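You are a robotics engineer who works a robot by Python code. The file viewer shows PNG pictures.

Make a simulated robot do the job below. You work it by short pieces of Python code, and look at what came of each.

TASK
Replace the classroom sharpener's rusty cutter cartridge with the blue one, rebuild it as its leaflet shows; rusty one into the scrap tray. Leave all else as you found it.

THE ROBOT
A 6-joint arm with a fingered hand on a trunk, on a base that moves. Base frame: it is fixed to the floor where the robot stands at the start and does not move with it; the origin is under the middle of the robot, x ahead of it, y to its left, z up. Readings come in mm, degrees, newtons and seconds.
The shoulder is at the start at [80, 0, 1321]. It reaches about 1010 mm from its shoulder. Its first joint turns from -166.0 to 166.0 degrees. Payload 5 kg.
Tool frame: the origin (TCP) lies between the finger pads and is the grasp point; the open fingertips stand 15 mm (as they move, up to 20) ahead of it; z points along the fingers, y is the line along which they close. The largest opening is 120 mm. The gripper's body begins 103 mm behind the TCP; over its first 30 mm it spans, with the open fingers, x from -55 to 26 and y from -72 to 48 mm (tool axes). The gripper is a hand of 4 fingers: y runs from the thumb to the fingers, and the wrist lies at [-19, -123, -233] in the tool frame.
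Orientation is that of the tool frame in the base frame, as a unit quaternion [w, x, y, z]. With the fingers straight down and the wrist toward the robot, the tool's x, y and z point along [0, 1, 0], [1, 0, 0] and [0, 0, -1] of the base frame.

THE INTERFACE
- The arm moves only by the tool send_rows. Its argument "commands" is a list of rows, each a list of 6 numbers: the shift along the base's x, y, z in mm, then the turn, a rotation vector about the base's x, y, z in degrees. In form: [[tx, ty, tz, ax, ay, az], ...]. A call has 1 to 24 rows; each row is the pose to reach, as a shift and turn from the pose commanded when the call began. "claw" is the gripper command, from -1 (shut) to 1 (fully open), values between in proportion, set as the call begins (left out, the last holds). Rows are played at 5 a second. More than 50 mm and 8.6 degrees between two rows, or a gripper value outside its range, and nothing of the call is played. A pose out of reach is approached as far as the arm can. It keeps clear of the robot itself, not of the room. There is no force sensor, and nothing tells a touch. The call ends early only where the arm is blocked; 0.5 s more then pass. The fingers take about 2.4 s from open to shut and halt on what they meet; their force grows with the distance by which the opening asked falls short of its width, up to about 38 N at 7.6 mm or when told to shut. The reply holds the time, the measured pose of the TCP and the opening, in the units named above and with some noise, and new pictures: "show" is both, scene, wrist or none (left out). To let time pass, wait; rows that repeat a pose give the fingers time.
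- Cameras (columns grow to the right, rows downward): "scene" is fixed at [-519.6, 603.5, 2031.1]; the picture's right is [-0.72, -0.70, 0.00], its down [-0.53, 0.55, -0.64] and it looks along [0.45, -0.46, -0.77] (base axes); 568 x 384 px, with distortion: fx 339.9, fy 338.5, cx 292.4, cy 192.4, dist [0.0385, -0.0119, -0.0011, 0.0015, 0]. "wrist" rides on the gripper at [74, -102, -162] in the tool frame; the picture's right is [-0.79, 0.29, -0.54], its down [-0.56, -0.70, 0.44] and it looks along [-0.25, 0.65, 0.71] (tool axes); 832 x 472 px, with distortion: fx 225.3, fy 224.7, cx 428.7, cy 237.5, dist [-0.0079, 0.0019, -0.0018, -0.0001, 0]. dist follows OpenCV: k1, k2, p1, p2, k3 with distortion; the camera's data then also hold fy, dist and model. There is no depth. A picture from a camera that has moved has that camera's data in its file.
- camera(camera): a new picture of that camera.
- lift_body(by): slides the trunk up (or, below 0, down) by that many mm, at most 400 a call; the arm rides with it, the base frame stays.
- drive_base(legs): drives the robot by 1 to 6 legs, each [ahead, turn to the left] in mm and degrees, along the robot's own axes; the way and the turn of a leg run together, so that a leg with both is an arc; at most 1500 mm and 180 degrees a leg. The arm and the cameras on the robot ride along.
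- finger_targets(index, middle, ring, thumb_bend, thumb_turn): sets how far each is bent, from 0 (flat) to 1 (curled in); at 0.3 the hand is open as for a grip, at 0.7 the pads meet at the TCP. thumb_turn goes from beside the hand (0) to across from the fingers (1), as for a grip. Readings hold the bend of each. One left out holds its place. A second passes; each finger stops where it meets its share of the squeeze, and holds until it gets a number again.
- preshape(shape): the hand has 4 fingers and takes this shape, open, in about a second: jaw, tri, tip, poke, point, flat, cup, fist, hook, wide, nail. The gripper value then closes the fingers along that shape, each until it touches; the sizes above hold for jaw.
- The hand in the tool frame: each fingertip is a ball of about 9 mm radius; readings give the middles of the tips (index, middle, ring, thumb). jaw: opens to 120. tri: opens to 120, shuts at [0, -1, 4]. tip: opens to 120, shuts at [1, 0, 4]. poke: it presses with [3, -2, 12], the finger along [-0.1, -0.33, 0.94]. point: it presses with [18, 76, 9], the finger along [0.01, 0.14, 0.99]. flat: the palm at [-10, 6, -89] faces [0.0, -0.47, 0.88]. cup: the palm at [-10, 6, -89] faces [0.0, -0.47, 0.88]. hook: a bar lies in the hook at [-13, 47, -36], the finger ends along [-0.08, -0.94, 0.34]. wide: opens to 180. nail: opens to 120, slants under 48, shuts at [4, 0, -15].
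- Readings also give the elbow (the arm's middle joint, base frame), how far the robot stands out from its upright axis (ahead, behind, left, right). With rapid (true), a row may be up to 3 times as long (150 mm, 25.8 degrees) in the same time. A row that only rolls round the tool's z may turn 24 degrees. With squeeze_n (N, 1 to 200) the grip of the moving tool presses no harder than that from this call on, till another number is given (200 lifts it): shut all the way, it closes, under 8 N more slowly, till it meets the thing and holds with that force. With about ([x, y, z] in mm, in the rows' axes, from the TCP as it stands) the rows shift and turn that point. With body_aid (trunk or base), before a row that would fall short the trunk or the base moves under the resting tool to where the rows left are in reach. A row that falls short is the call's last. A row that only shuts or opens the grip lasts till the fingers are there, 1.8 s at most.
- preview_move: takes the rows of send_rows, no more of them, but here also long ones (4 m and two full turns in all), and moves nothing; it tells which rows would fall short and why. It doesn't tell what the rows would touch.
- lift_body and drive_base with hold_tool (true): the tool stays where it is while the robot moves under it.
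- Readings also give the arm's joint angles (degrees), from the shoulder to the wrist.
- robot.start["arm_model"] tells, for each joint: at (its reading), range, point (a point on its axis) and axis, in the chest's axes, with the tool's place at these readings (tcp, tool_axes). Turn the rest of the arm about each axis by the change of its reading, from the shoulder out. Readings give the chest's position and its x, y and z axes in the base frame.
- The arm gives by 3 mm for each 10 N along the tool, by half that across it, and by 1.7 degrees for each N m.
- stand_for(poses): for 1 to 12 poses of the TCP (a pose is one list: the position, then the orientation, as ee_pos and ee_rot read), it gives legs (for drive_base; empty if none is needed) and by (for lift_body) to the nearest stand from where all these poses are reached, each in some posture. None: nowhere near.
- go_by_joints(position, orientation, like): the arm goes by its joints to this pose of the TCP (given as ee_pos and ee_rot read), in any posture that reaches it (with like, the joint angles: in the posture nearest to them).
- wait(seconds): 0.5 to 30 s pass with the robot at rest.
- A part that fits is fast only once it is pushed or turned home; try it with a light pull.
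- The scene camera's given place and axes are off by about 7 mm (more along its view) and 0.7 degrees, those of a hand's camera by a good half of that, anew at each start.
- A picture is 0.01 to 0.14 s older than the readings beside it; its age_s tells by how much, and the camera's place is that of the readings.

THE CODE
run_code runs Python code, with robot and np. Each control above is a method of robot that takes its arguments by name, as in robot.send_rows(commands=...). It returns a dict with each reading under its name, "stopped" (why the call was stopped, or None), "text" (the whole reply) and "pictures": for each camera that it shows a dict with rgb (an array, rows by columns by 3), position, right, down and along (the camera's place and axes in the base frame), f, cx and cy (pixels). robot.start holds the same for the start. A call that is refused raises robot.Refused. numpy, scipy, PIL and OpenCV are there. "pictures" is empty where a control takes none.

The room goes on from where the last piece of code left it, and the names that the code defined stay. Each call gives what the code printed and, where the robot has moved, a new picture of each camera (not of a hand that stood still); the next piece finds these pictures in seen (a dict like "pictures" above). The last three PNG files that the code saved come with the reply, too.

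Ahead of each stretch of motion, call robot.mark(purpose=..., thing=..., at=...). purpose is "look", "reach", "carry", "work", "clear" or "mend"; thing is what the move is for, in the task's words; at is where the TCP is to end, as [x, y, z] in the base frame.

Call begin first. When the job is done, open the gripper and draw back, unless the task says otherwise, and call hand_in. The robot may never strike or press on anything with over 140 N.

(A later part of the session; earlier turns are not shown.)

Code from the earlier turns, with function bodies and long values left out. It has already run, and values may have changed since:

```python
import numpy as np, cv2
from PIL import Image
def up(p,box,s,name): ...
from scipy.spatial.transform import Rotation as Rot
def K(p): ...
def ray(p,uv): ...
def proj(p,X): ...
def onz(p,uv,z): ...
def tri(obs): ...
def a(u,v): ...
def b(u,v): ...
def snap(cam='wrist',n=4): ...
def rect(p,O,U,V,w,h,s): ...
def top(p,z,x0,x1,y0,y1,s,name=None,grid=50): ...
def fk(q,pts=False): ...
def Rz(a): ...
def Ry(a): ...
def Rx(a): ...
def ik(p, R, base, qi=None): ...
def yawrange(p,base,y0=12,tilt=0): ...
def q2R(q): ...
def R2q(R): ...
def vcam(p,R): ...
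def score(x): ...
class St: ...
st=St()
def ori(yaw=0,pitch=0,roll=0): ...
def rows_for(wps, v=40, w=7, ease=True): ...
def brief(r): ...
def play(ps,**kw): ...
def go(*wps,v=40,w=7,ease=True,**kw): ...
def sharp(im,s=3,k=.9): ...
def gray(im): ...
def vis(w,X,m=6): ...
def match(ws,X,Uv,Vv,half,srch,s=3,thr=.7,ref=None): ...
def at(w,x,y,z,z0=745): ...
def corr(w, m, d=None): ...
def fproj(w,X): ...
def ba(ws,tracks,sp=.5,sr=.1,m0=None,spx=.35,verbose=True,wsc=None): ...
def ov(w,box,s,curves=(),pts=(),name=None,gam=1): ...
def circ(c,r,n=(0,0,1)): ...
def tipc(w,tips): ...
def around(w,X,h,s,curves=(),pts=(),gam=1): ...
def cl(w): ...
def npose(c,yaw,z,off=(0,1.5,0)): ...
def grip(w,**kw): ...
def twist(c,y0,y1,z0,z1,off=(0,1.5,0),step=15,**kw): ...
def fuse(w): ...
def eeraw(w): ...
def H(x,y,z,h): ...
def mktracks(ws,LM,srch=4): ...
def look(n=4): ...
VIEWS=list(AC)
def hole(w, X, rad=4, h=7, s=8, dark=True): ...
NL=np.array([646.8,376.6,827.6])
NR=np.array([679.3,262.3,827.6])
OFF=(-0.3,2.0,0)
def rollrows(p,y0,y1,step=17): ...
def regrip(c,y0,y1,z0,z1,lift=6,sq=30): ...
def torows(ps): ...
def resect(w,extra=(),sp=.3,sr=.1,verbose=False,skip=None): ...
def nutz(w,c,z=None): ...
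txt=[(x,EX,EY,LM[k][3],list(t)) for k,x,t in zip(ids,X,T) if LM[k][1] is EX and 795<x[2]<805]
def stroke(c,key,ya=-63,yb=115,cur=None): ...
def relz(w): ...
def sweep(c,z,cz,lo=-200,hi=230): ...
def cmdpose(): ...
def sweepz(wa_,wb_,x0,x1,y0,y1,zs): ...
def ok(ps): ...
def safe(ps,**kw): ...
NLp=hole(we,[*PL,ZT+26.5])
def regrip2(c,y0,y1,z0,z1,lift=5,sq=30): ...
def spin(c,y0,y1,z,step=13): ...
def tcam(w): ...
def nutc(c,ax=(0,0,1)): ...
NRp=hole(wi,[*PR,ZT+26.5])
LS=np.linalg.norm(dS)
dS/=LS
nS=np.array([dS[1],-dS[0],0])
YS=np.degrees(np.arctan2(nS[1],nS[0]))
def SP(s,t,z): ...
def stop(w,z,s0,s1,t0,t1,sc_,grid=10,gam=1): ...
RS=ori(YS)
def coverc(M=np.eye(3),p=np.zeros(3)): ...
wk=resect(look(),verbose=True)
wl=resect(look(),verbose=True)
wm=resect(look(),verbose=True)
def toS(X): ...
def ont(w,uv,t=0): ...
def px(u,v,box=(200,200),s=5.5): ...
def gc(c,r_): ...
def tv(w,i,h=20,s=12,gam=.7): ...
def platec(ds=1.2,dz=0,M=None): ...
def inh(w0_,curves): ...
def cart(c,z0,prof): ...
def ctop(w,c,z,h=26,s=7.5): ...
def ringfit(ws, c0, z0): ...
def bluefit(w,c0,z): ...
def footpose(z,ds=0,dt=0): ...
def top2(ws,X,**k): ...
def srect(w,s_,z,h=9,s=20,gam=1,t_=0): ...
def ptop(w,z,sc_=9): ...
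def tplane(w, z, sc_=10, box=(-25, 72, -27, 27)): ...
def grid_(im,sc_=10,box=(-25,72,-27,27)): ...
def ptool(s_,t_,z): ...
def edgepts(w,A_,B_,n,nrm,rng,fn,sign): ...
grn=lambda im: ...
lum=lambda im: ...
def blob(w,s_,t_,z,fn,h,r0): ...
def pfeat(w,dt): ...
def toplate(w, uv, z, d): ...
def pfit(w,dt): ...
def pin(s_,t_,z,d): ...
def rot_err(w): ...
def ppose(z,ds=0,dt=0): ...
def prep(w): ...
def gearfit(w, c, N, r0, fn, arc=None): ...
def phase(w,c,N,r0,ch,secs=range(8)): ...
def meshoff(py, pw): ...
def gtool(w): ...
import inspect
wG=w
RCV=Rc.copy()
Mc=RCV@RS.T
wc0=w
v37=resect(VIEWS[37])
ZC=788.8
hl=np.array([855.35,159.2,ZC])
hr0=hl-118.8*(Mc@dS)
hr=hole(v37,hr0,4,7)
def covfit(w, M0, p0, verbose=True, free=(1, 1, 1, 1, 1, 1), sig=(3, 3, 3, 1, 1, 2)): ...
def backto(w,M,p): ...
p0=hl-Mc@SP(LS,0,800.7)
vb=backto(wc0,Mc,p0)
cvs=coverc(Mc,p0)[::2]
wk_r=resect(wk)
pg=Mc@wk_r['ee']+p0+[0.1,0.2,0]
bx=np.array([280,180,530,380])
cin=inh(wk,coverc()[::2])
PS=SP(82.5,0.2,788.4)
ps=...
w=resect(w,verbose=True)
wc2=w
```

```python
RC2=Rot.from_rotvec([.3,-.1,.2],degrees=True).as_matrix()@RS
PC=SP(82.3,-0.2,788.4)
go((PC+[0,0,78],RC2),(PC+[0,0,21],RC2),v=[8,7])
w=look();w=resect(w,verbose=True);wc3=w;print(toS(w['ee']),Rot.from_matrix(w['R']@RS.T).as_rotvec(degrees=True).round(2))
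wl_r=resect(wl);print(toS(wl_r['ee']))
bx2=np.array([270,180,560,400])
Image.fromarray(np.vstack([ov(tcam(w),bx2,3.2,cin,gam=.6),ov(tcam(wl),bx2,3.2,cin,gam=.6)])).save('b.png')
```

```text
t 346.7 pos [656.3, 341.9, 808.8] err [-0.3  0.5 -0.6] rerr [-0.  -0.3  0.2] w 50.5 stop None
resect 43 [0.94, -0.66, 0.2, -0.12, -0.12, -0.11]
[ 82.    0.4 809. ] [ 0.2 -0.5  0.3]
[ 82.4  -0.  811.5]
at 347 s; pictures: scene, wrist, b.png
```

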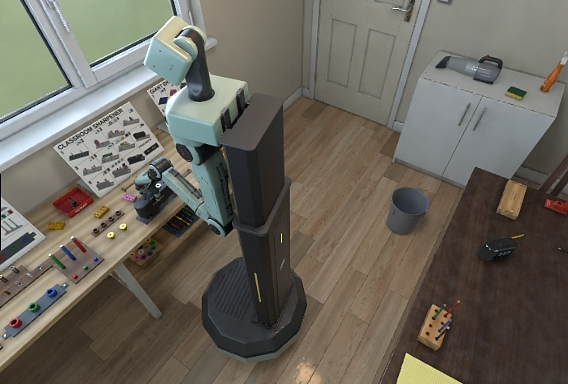

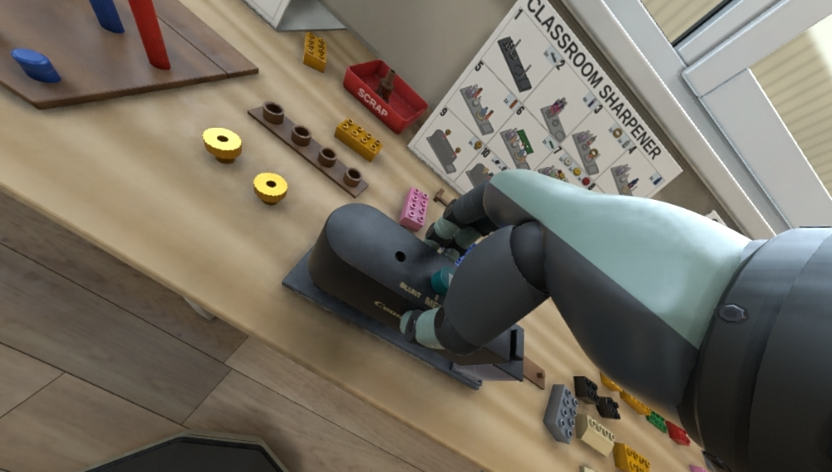

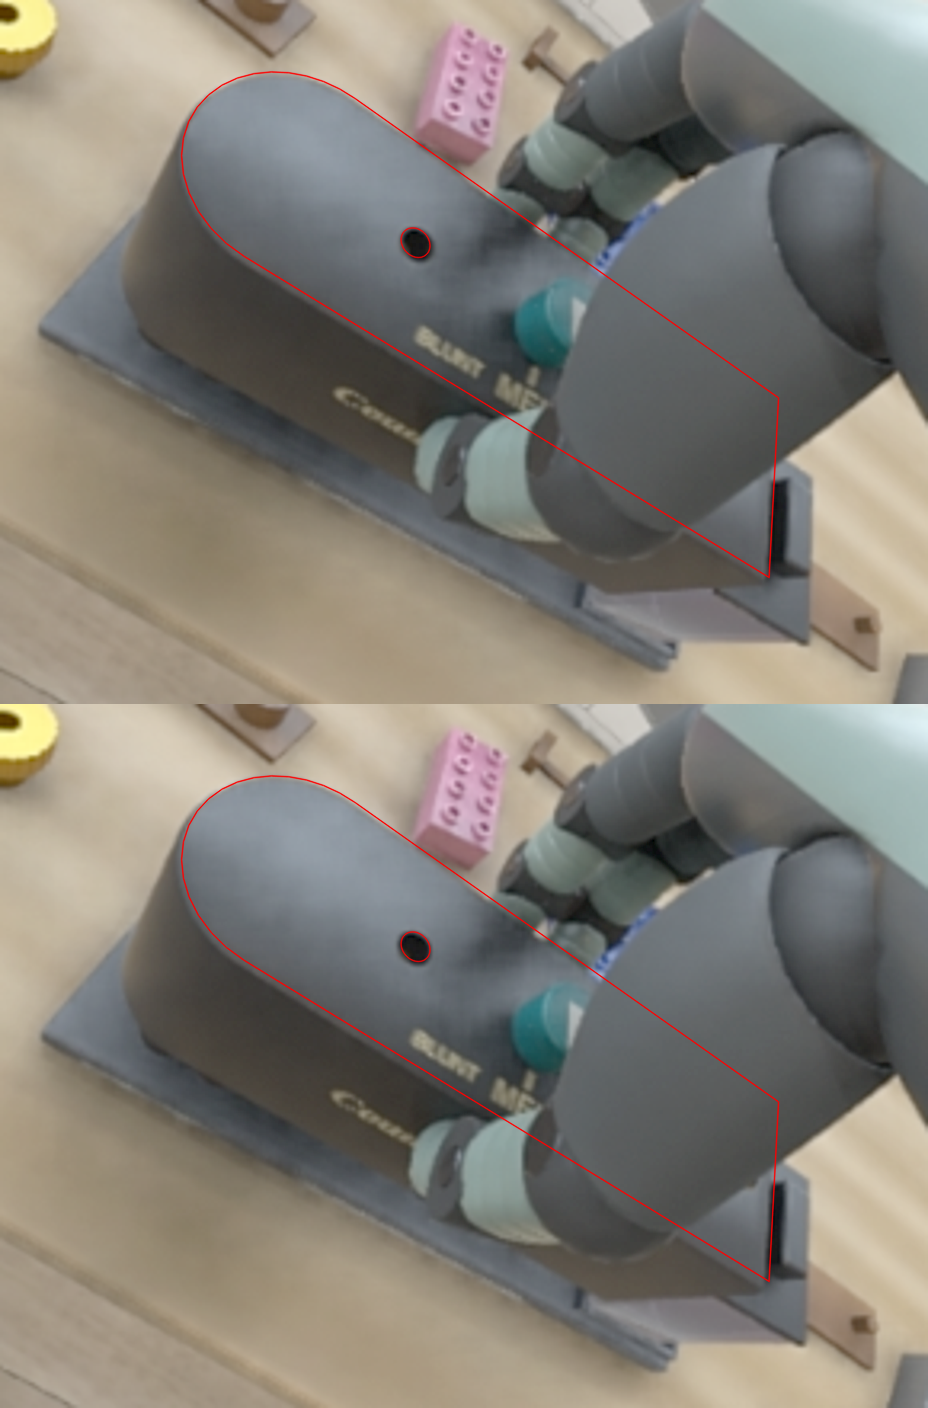

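```python
PC=SP(82.6,-0.3,788.4)
go((PC+[0,0,9],RC2),v=3,ease=False)
w=look();w=resect(w,verbose=True);wc4=w;print(toS(w['ee']),Rot.from_matrix(w['R']@RS.T).as_rotvec(degrees=True).round(2))
Image.fromarray(np.vstack([ov(tcam(w),bx2,3.2,cin,gam=.6),ov(tcam(wk),bx2,3.2,cin,gam=.6)])).save('b.png')
```

```text
t 348.0 pos [657.4, 341.8, 797.8] err [1.  0.1 0.4] rerr [-0.  -0.3  0.2] w 50.3 stop None
resect 43 [-0.06, -0.22, -0.19, -0.14, -0.06, -0.07]
[ 82.3   0.6 797.6] [ 0.2 -0.4  0.3]
at 348 s; pictures: scene, wrist, b.png
```

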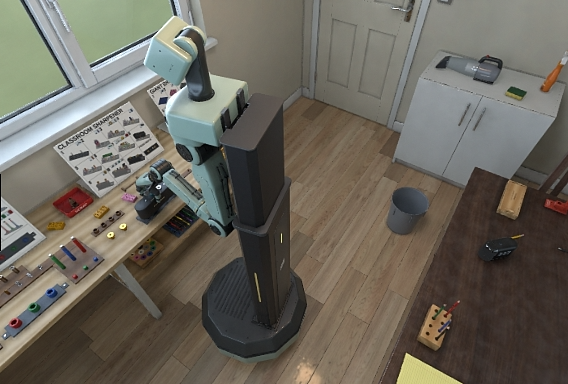

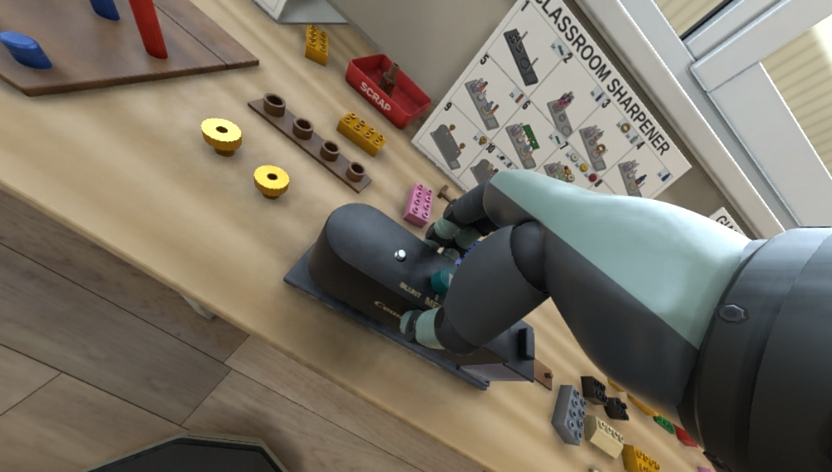

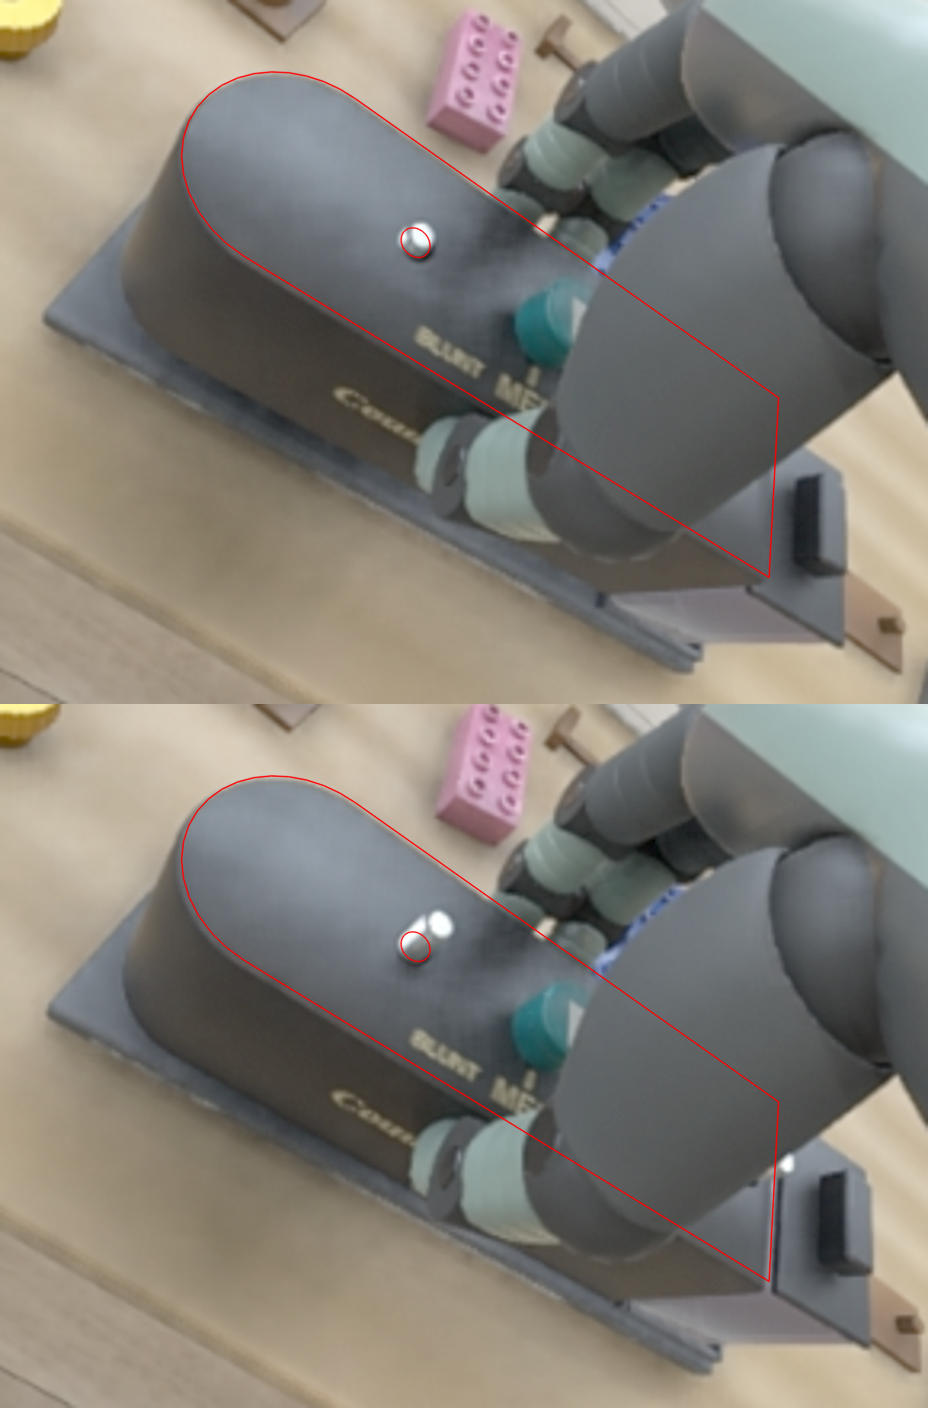

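```python
go((PC+[0,0,-1.8],RC2),v=3.6,ease=False)
w=look();w=resect(w,verbose=True);wc5=w;print(toS(w['ee']),Rot.from_matrix(w['R']@RS.T).as_rotvec(degrees=True).round(2))
cs=coverc()[::2]
Image.fromarray(np.vstack([ov(w,bx2,3.2,cs,gam=.6),ov(wk_r,bx2,3.2,cs,gam=.6)])).save('b.png')
```

```text
t 348.8 pos [657.8, 340.2, 788.0] err [ 1.4 -1.5  1.4] rerr [ 0.1 -0.3  0.2] w 50.3 stop None
resect 45 [-0.27, 0.65, 0.09, -0.18, -0.12, -0.03]
[ 81.5   0.5 788.1] [ 0.2 -0.6  0.4]
at 349 s; pictures: scene, wrist, b.png
```

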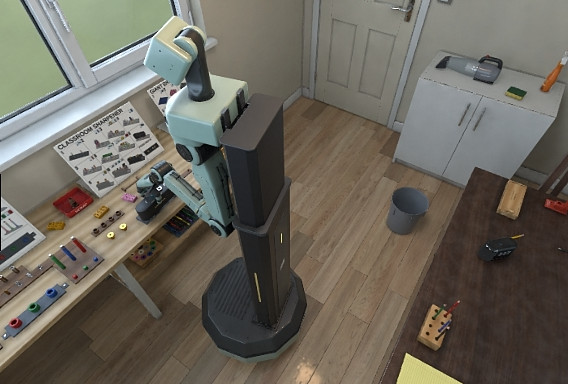

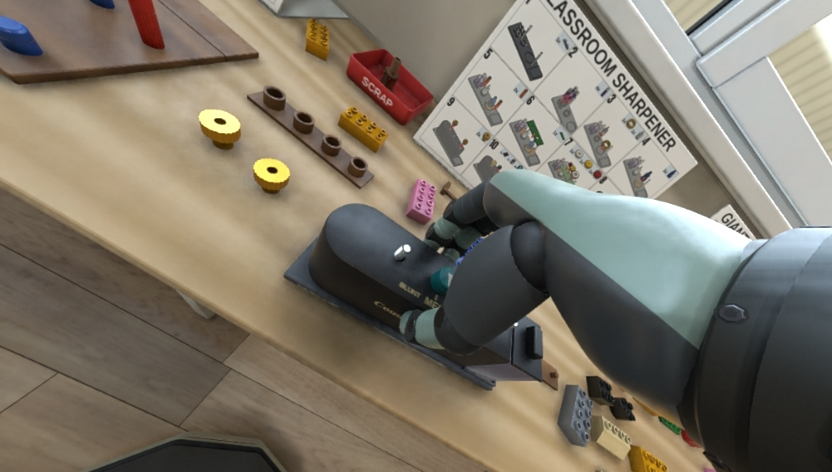

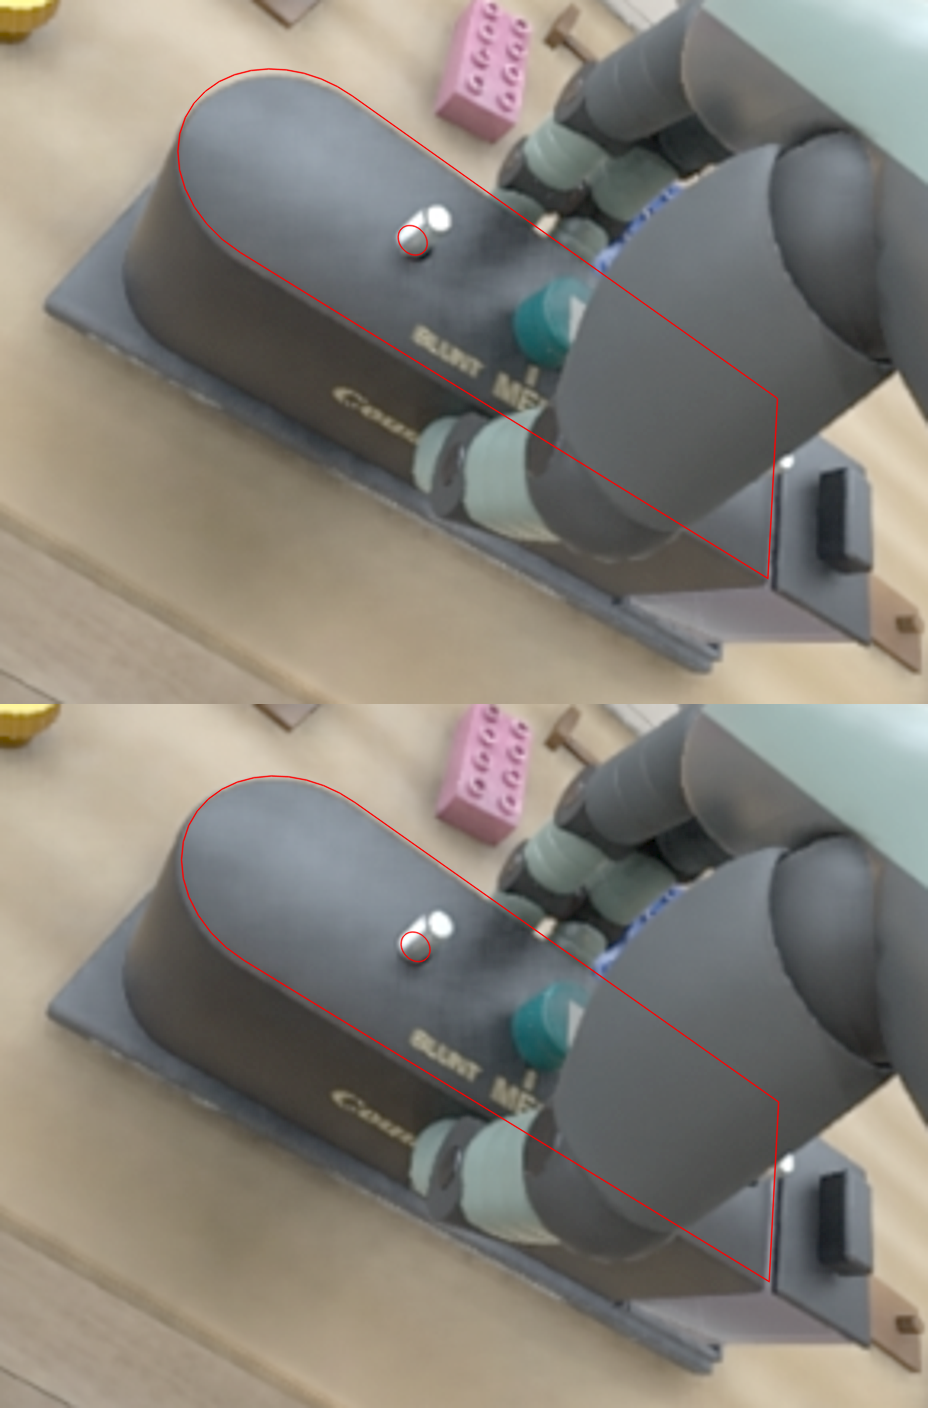

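```python
robot.mark(purpose="clear",thing="cover",at=SP(82.8,0,850).round(1).tolist())
go((SP(82.9,-.2,787.9),RC2),ease=False)
grip(72)
go((SP(82.8,0,850),RS),v=22)
w=look();w=resect(w,verbose=True);wc6=w;print(toS(w['ee']))
for x,u,v,h,vs in txt:
    for i in (0,1,3):
        t=match([VIEWS[i],w],x,u,v,h,4,thr=.6,ref=0)
        if 1 in t: print(np.round(toS(x),1),i,(toS(onz(w,t[1],x[2]))-toS(x)).round(2))
Image.fromarray(np.vstack([stop(w,800.7,-70,185,-40,40,4.5,gam=.7),stop(resect(VIEWS[4]),800.7,-70,185,-40,40,4.5,gam=.7),stop(resect(VIEWS[3]),800.7,-70,185,-40,40,4.5,gam=.7)])).save('b.png')
```

```text
t 349.3 pos [657.5, 340.6, 788.1] err [ 1.1 -1.4  0.2] rerr [-0.  -0.3  0.2] w 50.3 stop None
t 350.7 pos [656.2, 340.6, 786.3] err [-0.2 -1.4 -1.6] rerr [-0.  -0.3  0.2] w 71.0 stop None
t 351.9 pos [656.2, 341.6, 850.9] err [-0.5 -0.3  0.9] rerr [ 0.  -0.2 -0.2] w 71.1 stop None
resect 38 [0.82, -0.38, -0.15, -0.21, -0.05, -0.03]
[ 82.    0.2 850.7]
[106.  -19.9 800.7] 0 [-0.4 -0.4  0. ]
[106.  -19.9 800.7] 1 [-0.2 -0.4  0. ]
[106.  -19.9 800.7] 3 [-0.2 -0.5  0. ]
at 352 s; pictures: scene, wrist, b.png
```

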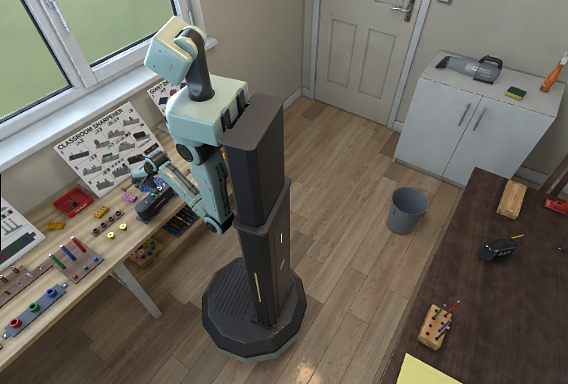

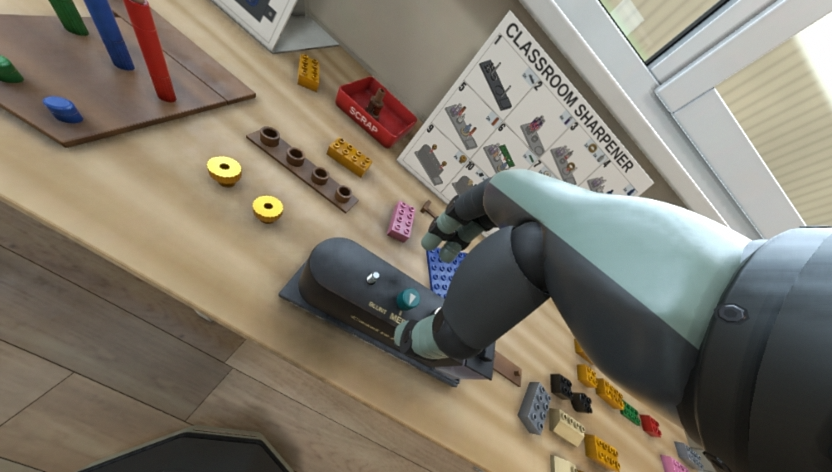

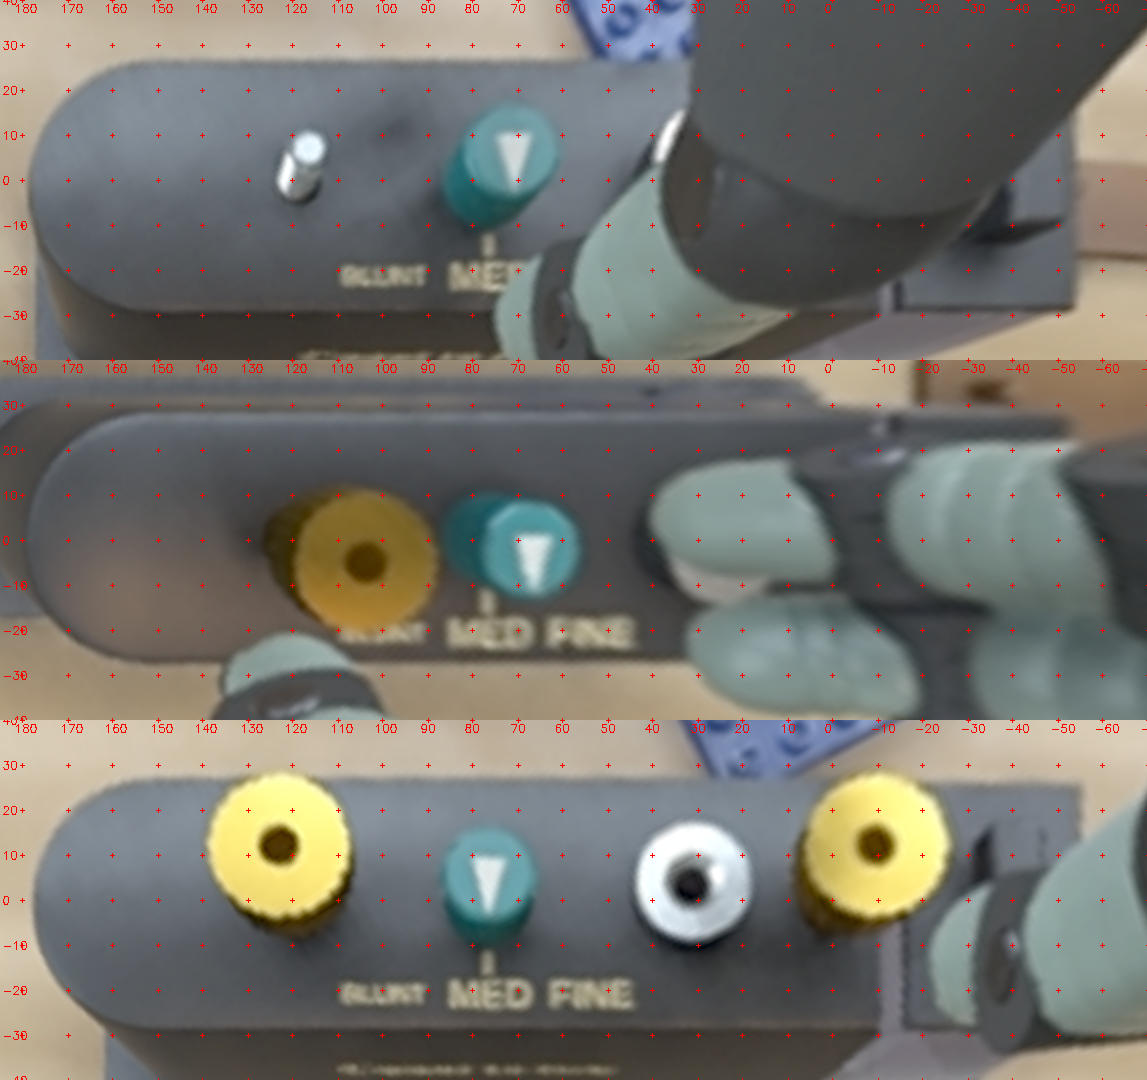

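```python
print(NLp,NRp,NL,NR,OFF)
for v in (wc6,wc5,wc2,wG):
    print([hole(v,[c[0],c[1],748.2],3.5,7).round(1).tolist() for c in (NLp,NRp)])
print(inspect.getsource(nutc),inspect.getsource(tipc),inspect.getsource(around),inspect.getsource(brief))
for i in (16,17,18,19,20,21,26,27,28,29,30):
    v=VIEWS[i];print(i,v['ee'].round(1),np.round(v['cmd'][0],1),round(np.degrees(np.arctan2(v['R'][1,1],v['R'][0,1])),1),v['tips'][0],v['tips'][1],v['tips'][3])
bx=np.array([350,200,500,360])
Image.fromarray(np.vstack([np.hstack([ov(VIEWS[i],bx,2.5,gam=.8) for i in r_]) for r_ in((18,19,20),(28,29,30))])).save('a.png')
```

```text
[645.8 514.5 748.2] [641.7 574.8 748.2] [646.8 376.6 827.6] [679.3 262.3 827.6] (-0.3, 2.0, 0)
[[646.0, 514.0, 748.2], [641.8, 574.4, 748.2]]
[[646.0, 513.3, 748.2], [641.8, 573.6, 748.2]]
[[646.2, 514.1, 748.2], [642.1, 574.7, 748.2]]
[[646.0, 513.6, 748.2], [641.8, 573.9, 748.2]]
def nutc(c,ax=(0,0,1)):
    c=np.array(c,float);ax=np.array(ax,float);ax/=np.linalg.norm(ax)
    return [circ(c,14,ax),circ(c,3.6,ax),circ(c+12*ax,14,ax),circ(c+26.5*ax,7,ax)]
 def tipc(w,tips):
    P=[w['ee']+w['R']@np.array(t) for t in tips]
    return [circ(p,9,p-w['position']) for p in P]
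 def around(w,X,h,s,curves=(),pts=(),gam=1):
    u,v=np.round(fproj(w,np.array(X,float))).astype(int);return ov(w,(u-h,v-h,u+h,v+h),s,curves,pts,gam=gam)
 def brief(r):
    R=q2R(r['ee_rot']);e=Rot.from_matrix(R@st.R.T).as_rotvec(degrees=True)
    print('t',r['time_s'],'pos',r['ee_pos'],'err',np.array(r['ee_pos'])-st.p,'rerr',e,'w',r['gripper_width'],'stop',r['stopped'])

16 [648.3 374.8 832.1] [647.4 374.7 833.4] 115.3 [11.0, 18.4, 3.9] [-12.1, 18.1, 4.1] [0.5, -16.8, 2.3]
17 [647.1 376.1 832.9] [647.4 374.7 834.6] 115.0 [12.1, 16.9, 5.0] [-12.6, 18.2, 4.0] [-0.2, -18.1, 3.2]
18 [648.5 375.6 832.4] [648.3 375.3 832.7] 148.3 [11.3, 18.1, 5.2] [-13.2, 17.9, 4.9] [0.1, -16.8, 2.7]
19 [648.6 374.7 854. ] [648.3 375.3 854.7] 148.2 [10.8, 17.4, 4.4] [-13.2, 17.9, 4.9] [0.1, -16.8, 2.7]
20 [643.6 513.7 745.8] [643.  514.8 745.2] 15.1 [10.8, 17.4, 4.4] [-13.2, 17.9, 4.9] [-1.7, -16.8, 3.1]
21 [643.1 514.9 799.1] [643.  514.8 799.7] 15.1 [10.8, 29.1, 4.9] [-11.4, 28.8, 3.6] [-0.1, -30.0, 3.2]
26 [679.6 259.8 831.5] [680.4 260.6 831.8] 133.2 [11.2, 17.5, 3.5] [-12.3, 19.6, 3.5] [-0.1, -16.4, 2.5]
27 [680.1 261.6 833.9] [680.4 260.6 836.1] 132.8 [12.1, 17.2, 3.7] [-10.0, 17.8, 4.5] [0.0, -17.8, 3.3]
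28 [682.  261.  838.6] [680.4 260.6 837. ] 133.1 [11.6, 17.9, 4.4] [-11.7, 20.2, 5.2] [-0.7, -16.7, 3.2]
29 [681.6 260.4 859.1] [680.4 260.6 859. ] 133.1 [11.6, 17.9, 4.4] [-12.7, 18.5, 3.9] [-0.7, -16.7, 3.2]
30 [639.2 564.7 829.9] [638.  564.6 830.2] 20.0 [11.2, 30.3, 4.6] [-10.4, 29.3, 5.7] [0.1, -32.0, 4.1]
at 352 s; pictures: a.png
```

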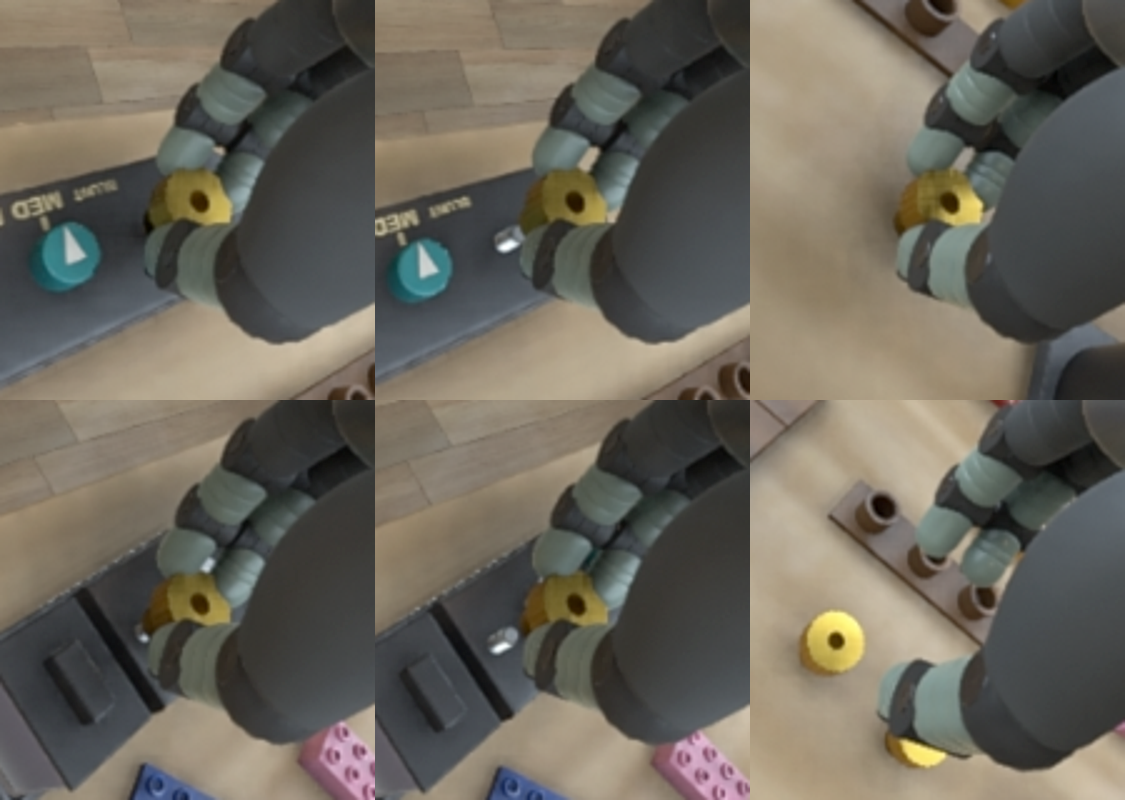

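```python
NRp=np.array([641.9,574.3,748.2]);NLp=np.array([646.0,513.9,748.2])
tgt=npose(NRp,20,746.2,OFF)
robot.mark(purpose="reach",thing="right thumb nut",at=tgt[0].round(1).tolist())
r=robot.lift_body(by=float(1525-st.r['chest position'][2]),hold_tool=True);st.r=r;print(r['stopped'],r['chest position'],r['ee_pos'],r['time_s'])
p_=cmdpose();print(p_,st.p);st.p=p_
print(Rot.from_matrix(q2R(r['ee_rot'])@st.R.T).as_rotvec(degrees=True))
ps=rows_for([(np.array([648,440,848.]),ori(18)),(tgt[0]+[0,-12,50],tgt[1]),(tgt[0]+[0,0,28],tgt[1])],v=[40,35,20])
safe(ps,claw=cl(44))
w=look();w=resect(w,verbose=True);print(w['ee']-st.p,hole(w,NRp,3.5,7),st.r['chest position'])
Image.fromarray(around(w,NRp,60,5,nutc(NRp,(0,0,-1)))).save('a.png')
```

```text
None [168.5, 203.2, 1524.0] [657.4, 340.3, 848.2] 355.2
[657.4 341.8 849.7] [656.7 341.9 850. ]
[-0.   0.  -0.2]
t 357.4 pos [639.3, 575.2, 773.6] err [-0.6  1.3 -0.6] rerr [ 0.   0.3 -0.2] w 44.6 stop None
resect 2 [-0.05, -0.18, 0.34, -0.04, -0.27, -0.15]
[-0.7  1.1 -0.3] [641.  576.6 748.2] [168.6, 203.4, 1524.0]
at 357 s; pictures: scene, wrist, a.png
```

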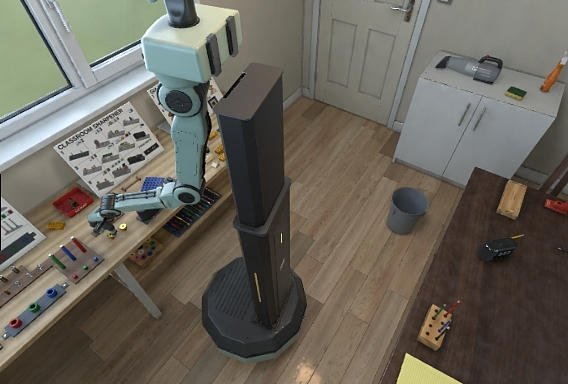

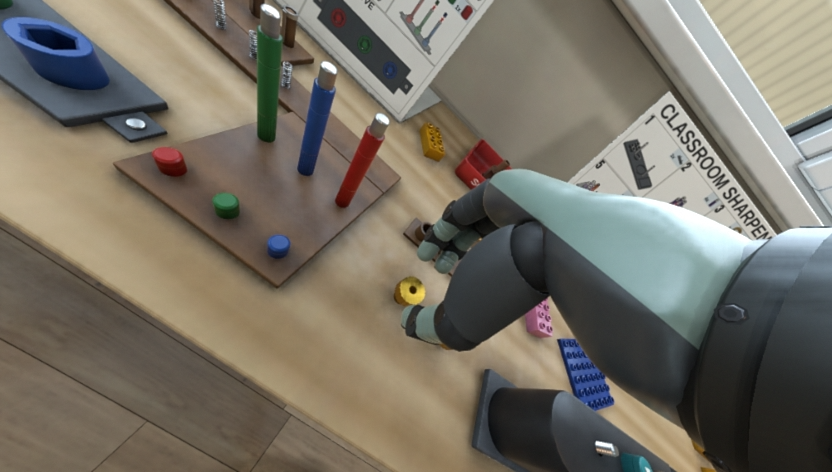

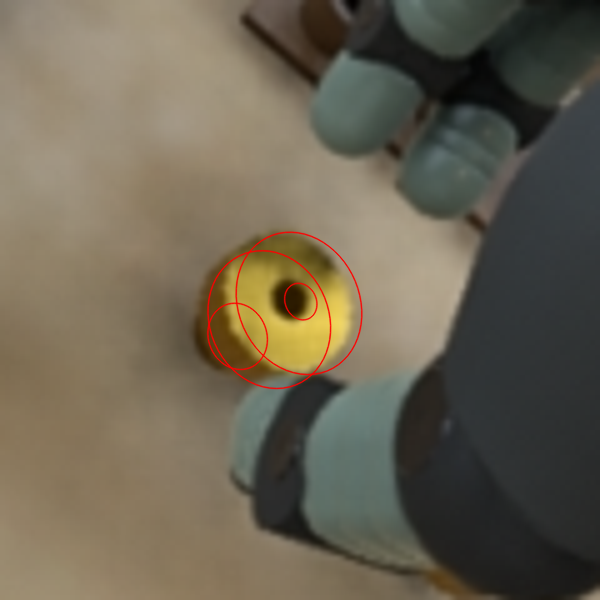

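```python
w0_=VIEWS[-1];h=hole(w0_,NRp,3.5,7);rel=h-w0_['ee'];print(h,rel,st.R@np.array(OFF))
d=(rel-st.R@np.array(OFF));d[2]=0;print(d)
d=np.clip(d,-1,1)*.7
go((np.r_[st.p[:2]+d[:2],746.2],st.R),v=14)
grip(0,squeeze_n=30)
w=look();t_=tcam(w)
def inhole(w,z=-2.):
    t_=tcam(w);return hole(t_,[-.5,2,z],3.5,7)
print(inhole(w),[inhole(VIEWS[i]).round(1) for i in (18,19,20,28,29)])
Image.fromarray(np.hstack([ov(v,bx,3,gam=.8) for v in (w,VIEWS[20])])).save('a.png')
```

```text
[640.7 576.9 748.2] [  1.4   1.7 -25.4] [2.  0.4 0. ]
[-0.5  1.3  0. ]
t 358.4 pos [639.5, 575.1, 746.7] err [-0.   0.5  0.5] rerr [ 0.   0.3 -0.2] w 44.6 stop None
t 360.3 pos [639.1, 574.6, 746.7] err [-0.4  0.   0.5] rerr [ 0.   0.3 -0.2] w 19.2 stop None
[ 0.6  0.2 -2. ] [array([-0.1,  2.6, -2. ]), array([-0.4,  2.6, -2. ]), array([ 0.9,  2.3, -2. ]), array([-0.4,  2.1, -2. ]), array([-1.1,  1.9, -2. ])]
at 360 s; pictures: scene, wrist, a.png
```

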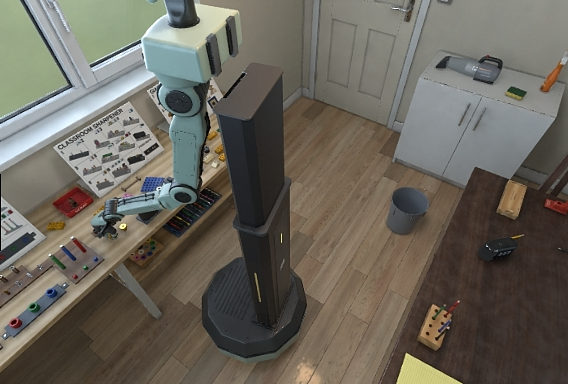

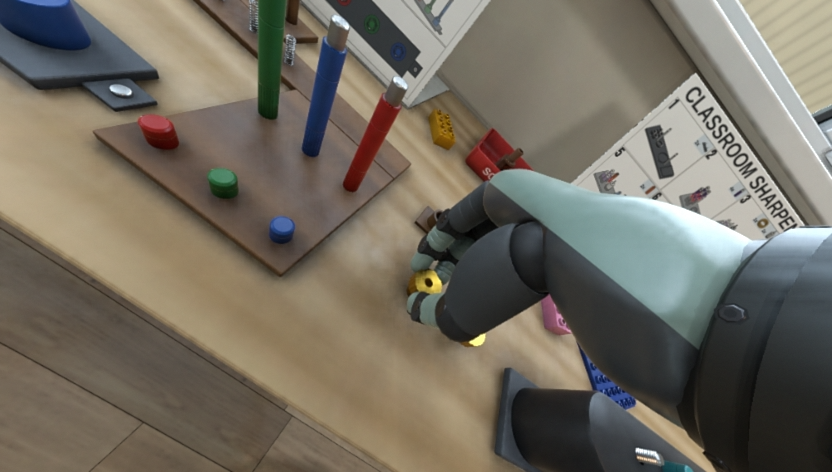

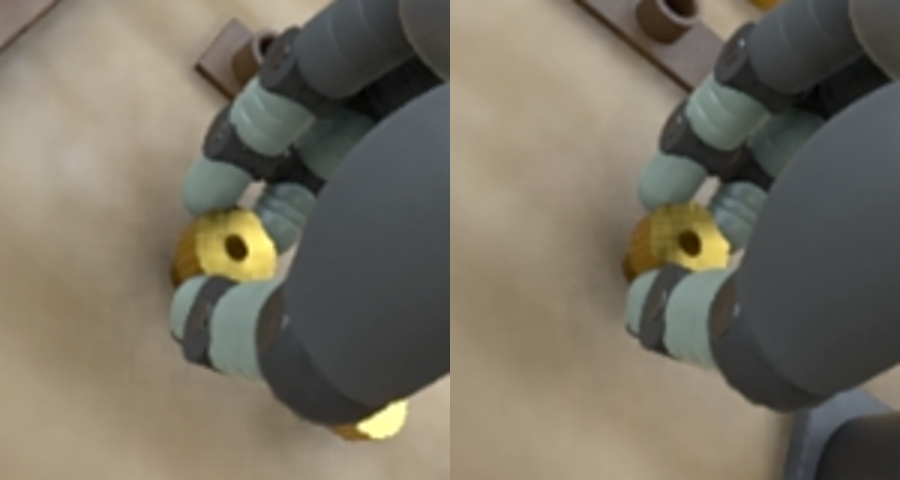

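```python
OF=np.array([0.3,0.5,0])
pR=npose(NR,133,852,OF)
robot.mark(purpose="carry",thing="right thumb nut",at=npose(NR,133,830,OF)[0].round(1).tolist())
ps=rows_for([(st.p+[0,0,25],ori(20)),(np.array([643,530,835.]),ori(35)),(np.array([650,450,860.]),ori(62)),(np.array([675,285,860.]),ori(125)),pR],v=[14,35,40,40,20],w=8.3)
print(len(ps));safe(ps)
w=look();w=resect(w,txt,verbose=True);print(w['ee']-st.p,st.r['fingertips'],inhole(w))
Image.fromarray(np.hstack([ov(w,bx,4,[circ([NR[0],NR[1],813.5],3.2),circ([NR[0],NR[1],800.7],4)],gam=.7),ov(tcam(w),bx,4,nutc(inhole(w)),gam=.7)])).save('a.png')
```

```text
18
t 364.7 pos [679.0, 263.2, 852.2] err [-0.9  1.1  0.2] rerr [0.1 0.1 0.1] w 16.9 stop None
resect 3 [0.24, 0.04, 0.29, 0.09, -0.2, -0.03]
[-0.6  1.1  0.5] [[11.0, 15.2, 5.2], [-12.2, 16.1, 3.8], [-33.0, -5.1, -77.0], [0.8, -19.9, 1.7]] [-0.3 -0.3 -2. ]
at 365 s; pictures: scene, wrist, a.png
```

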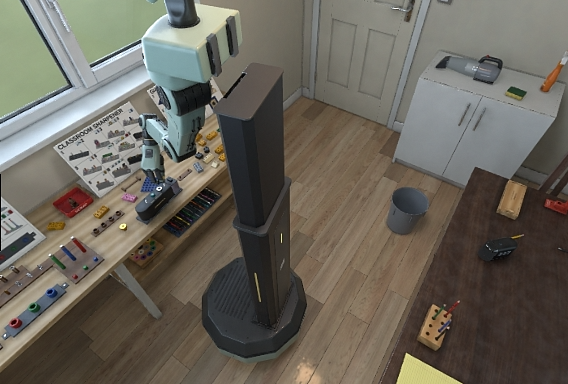

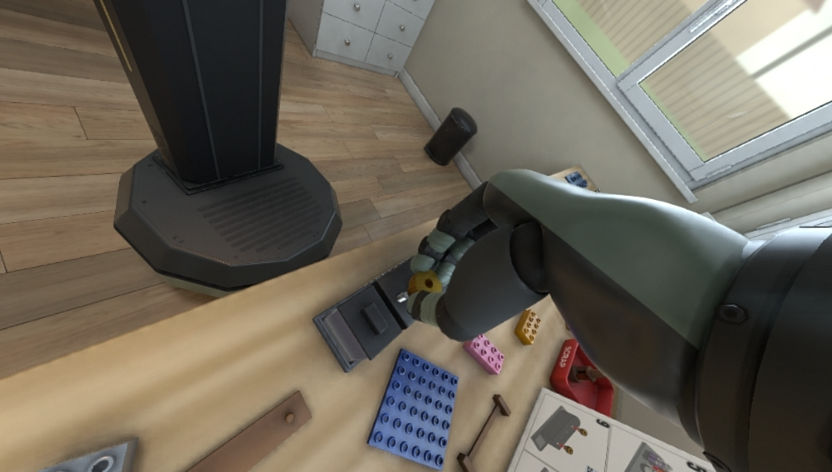

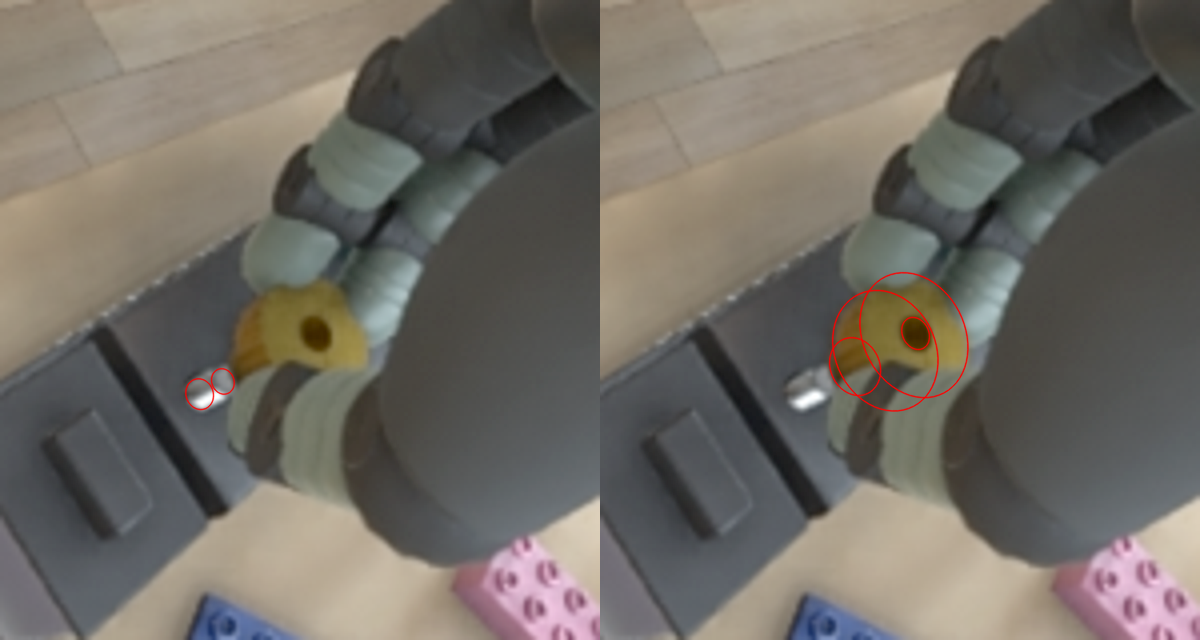

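```python
wr1=w;wr0=VIEWS[-2]
b3=np.array([392,258,452,312])
ims=[]
for v in (wr0,wr1,VIEWS[29],VIEWS[28]):
    h=inhole(v);ims.append(np.vstack([ov(tcam(v),b3,7,gam=.6),ov(tcam(v),b3,7,nutc(h),gam=.6)]))
Image.fromarray(np.hstack(ims)).save('a.png')
for v in (VIEWS[-1],VIEWS[29]):
    print(v['ee'],(np.array([NR[0],NR[1],813.5])-v['ee'])@v['R'],fproj(v,np.array([[NR[0],NR[1],813.5],[NR[0],NR[1],800.7]])))
```

```text
[679.  263.2 852.2] [ 0.4 -1.  38.7] [[405.6 295.1]
 [399.8 298.3]]
[681.6 260.4 859.1] [ 0.4  3.  45.6] [[403.8 293.5]
 [398.3 296.7]]
at 365 s; pictures: a.png
```

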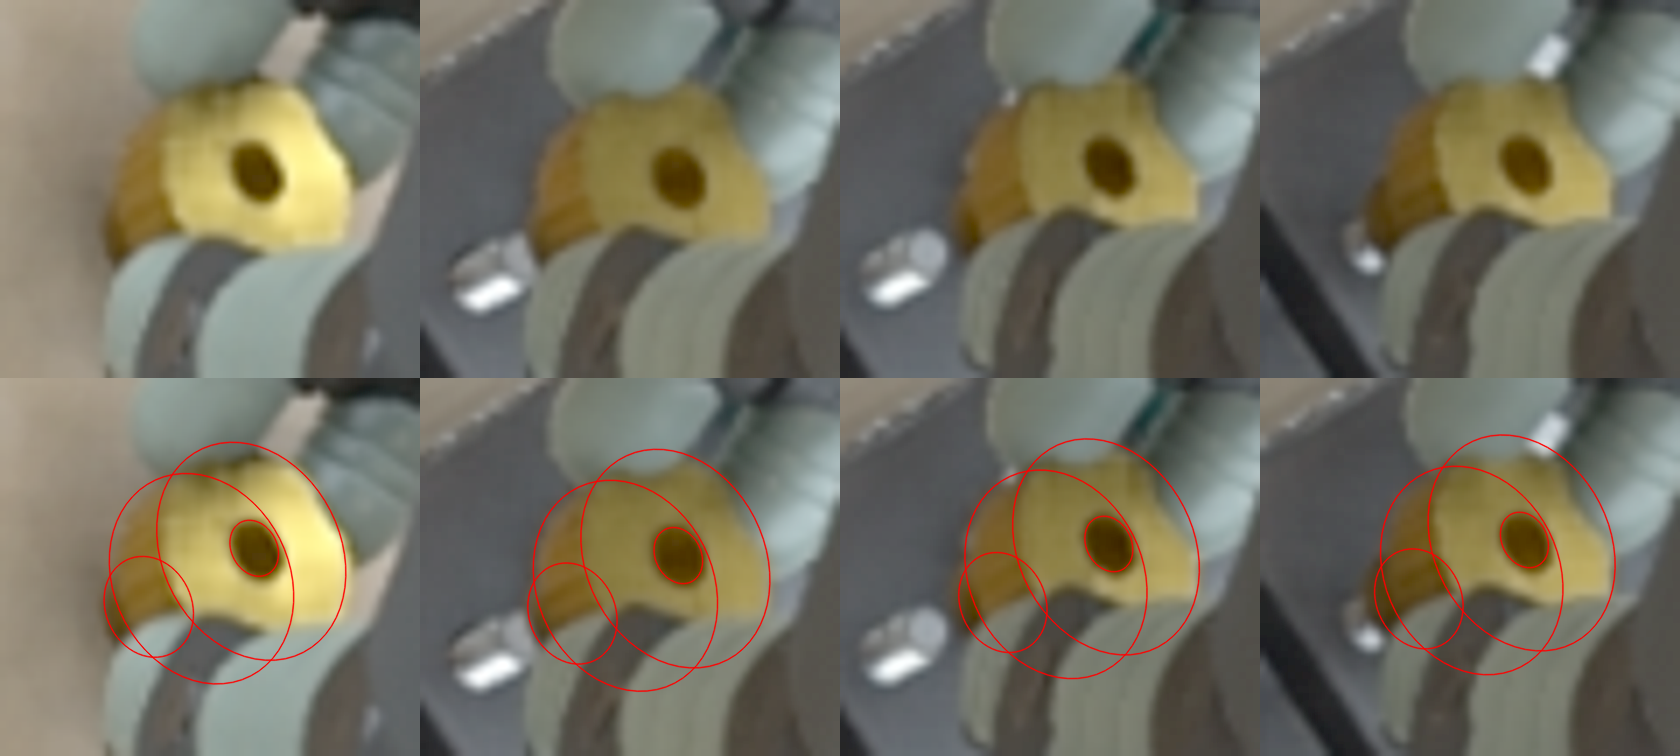

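```python
pp=st.p+st.R@np.array([.85,-.9,0]);print(pp)
go((np.r_[pp[:2],842],st.R),(np.r_[pp[:2],831],st.R),v=[5,2.8],ease=False)
w=look();print(inhole(w),st.r['fingertips'],(np.array([NR[0],NR[1],813.5])-w['ee'])@w['R'])
Image.fromarray(np.hstack([ov(tcam(w),b3,7,gam=.6),ov(tcam(w),b3,7,nutc(inhole(w)),gam=.6),ov(tcam(VIEWS[26]),b3,7,gam=.6)])).save('a.png')
```

```text
[679.9 260.9 852. ]
t 366.2 pos [678.0, 261.2, 830.9] err [-1.9  0.3 -0.1] rerr [0.1 0.1 0.1] w 16.8 stop None
[-0.5 -0.1 -2. ] [[11.0, 15.2, 5.2], [-12.2, 16.1, 3.8], [-33.0, -5.1, -77.0], [0.8, -19.9, 1.7]] [-1.7 -0.1 17.4]
at 366 s; pictures: scene, wrist, a.png
```

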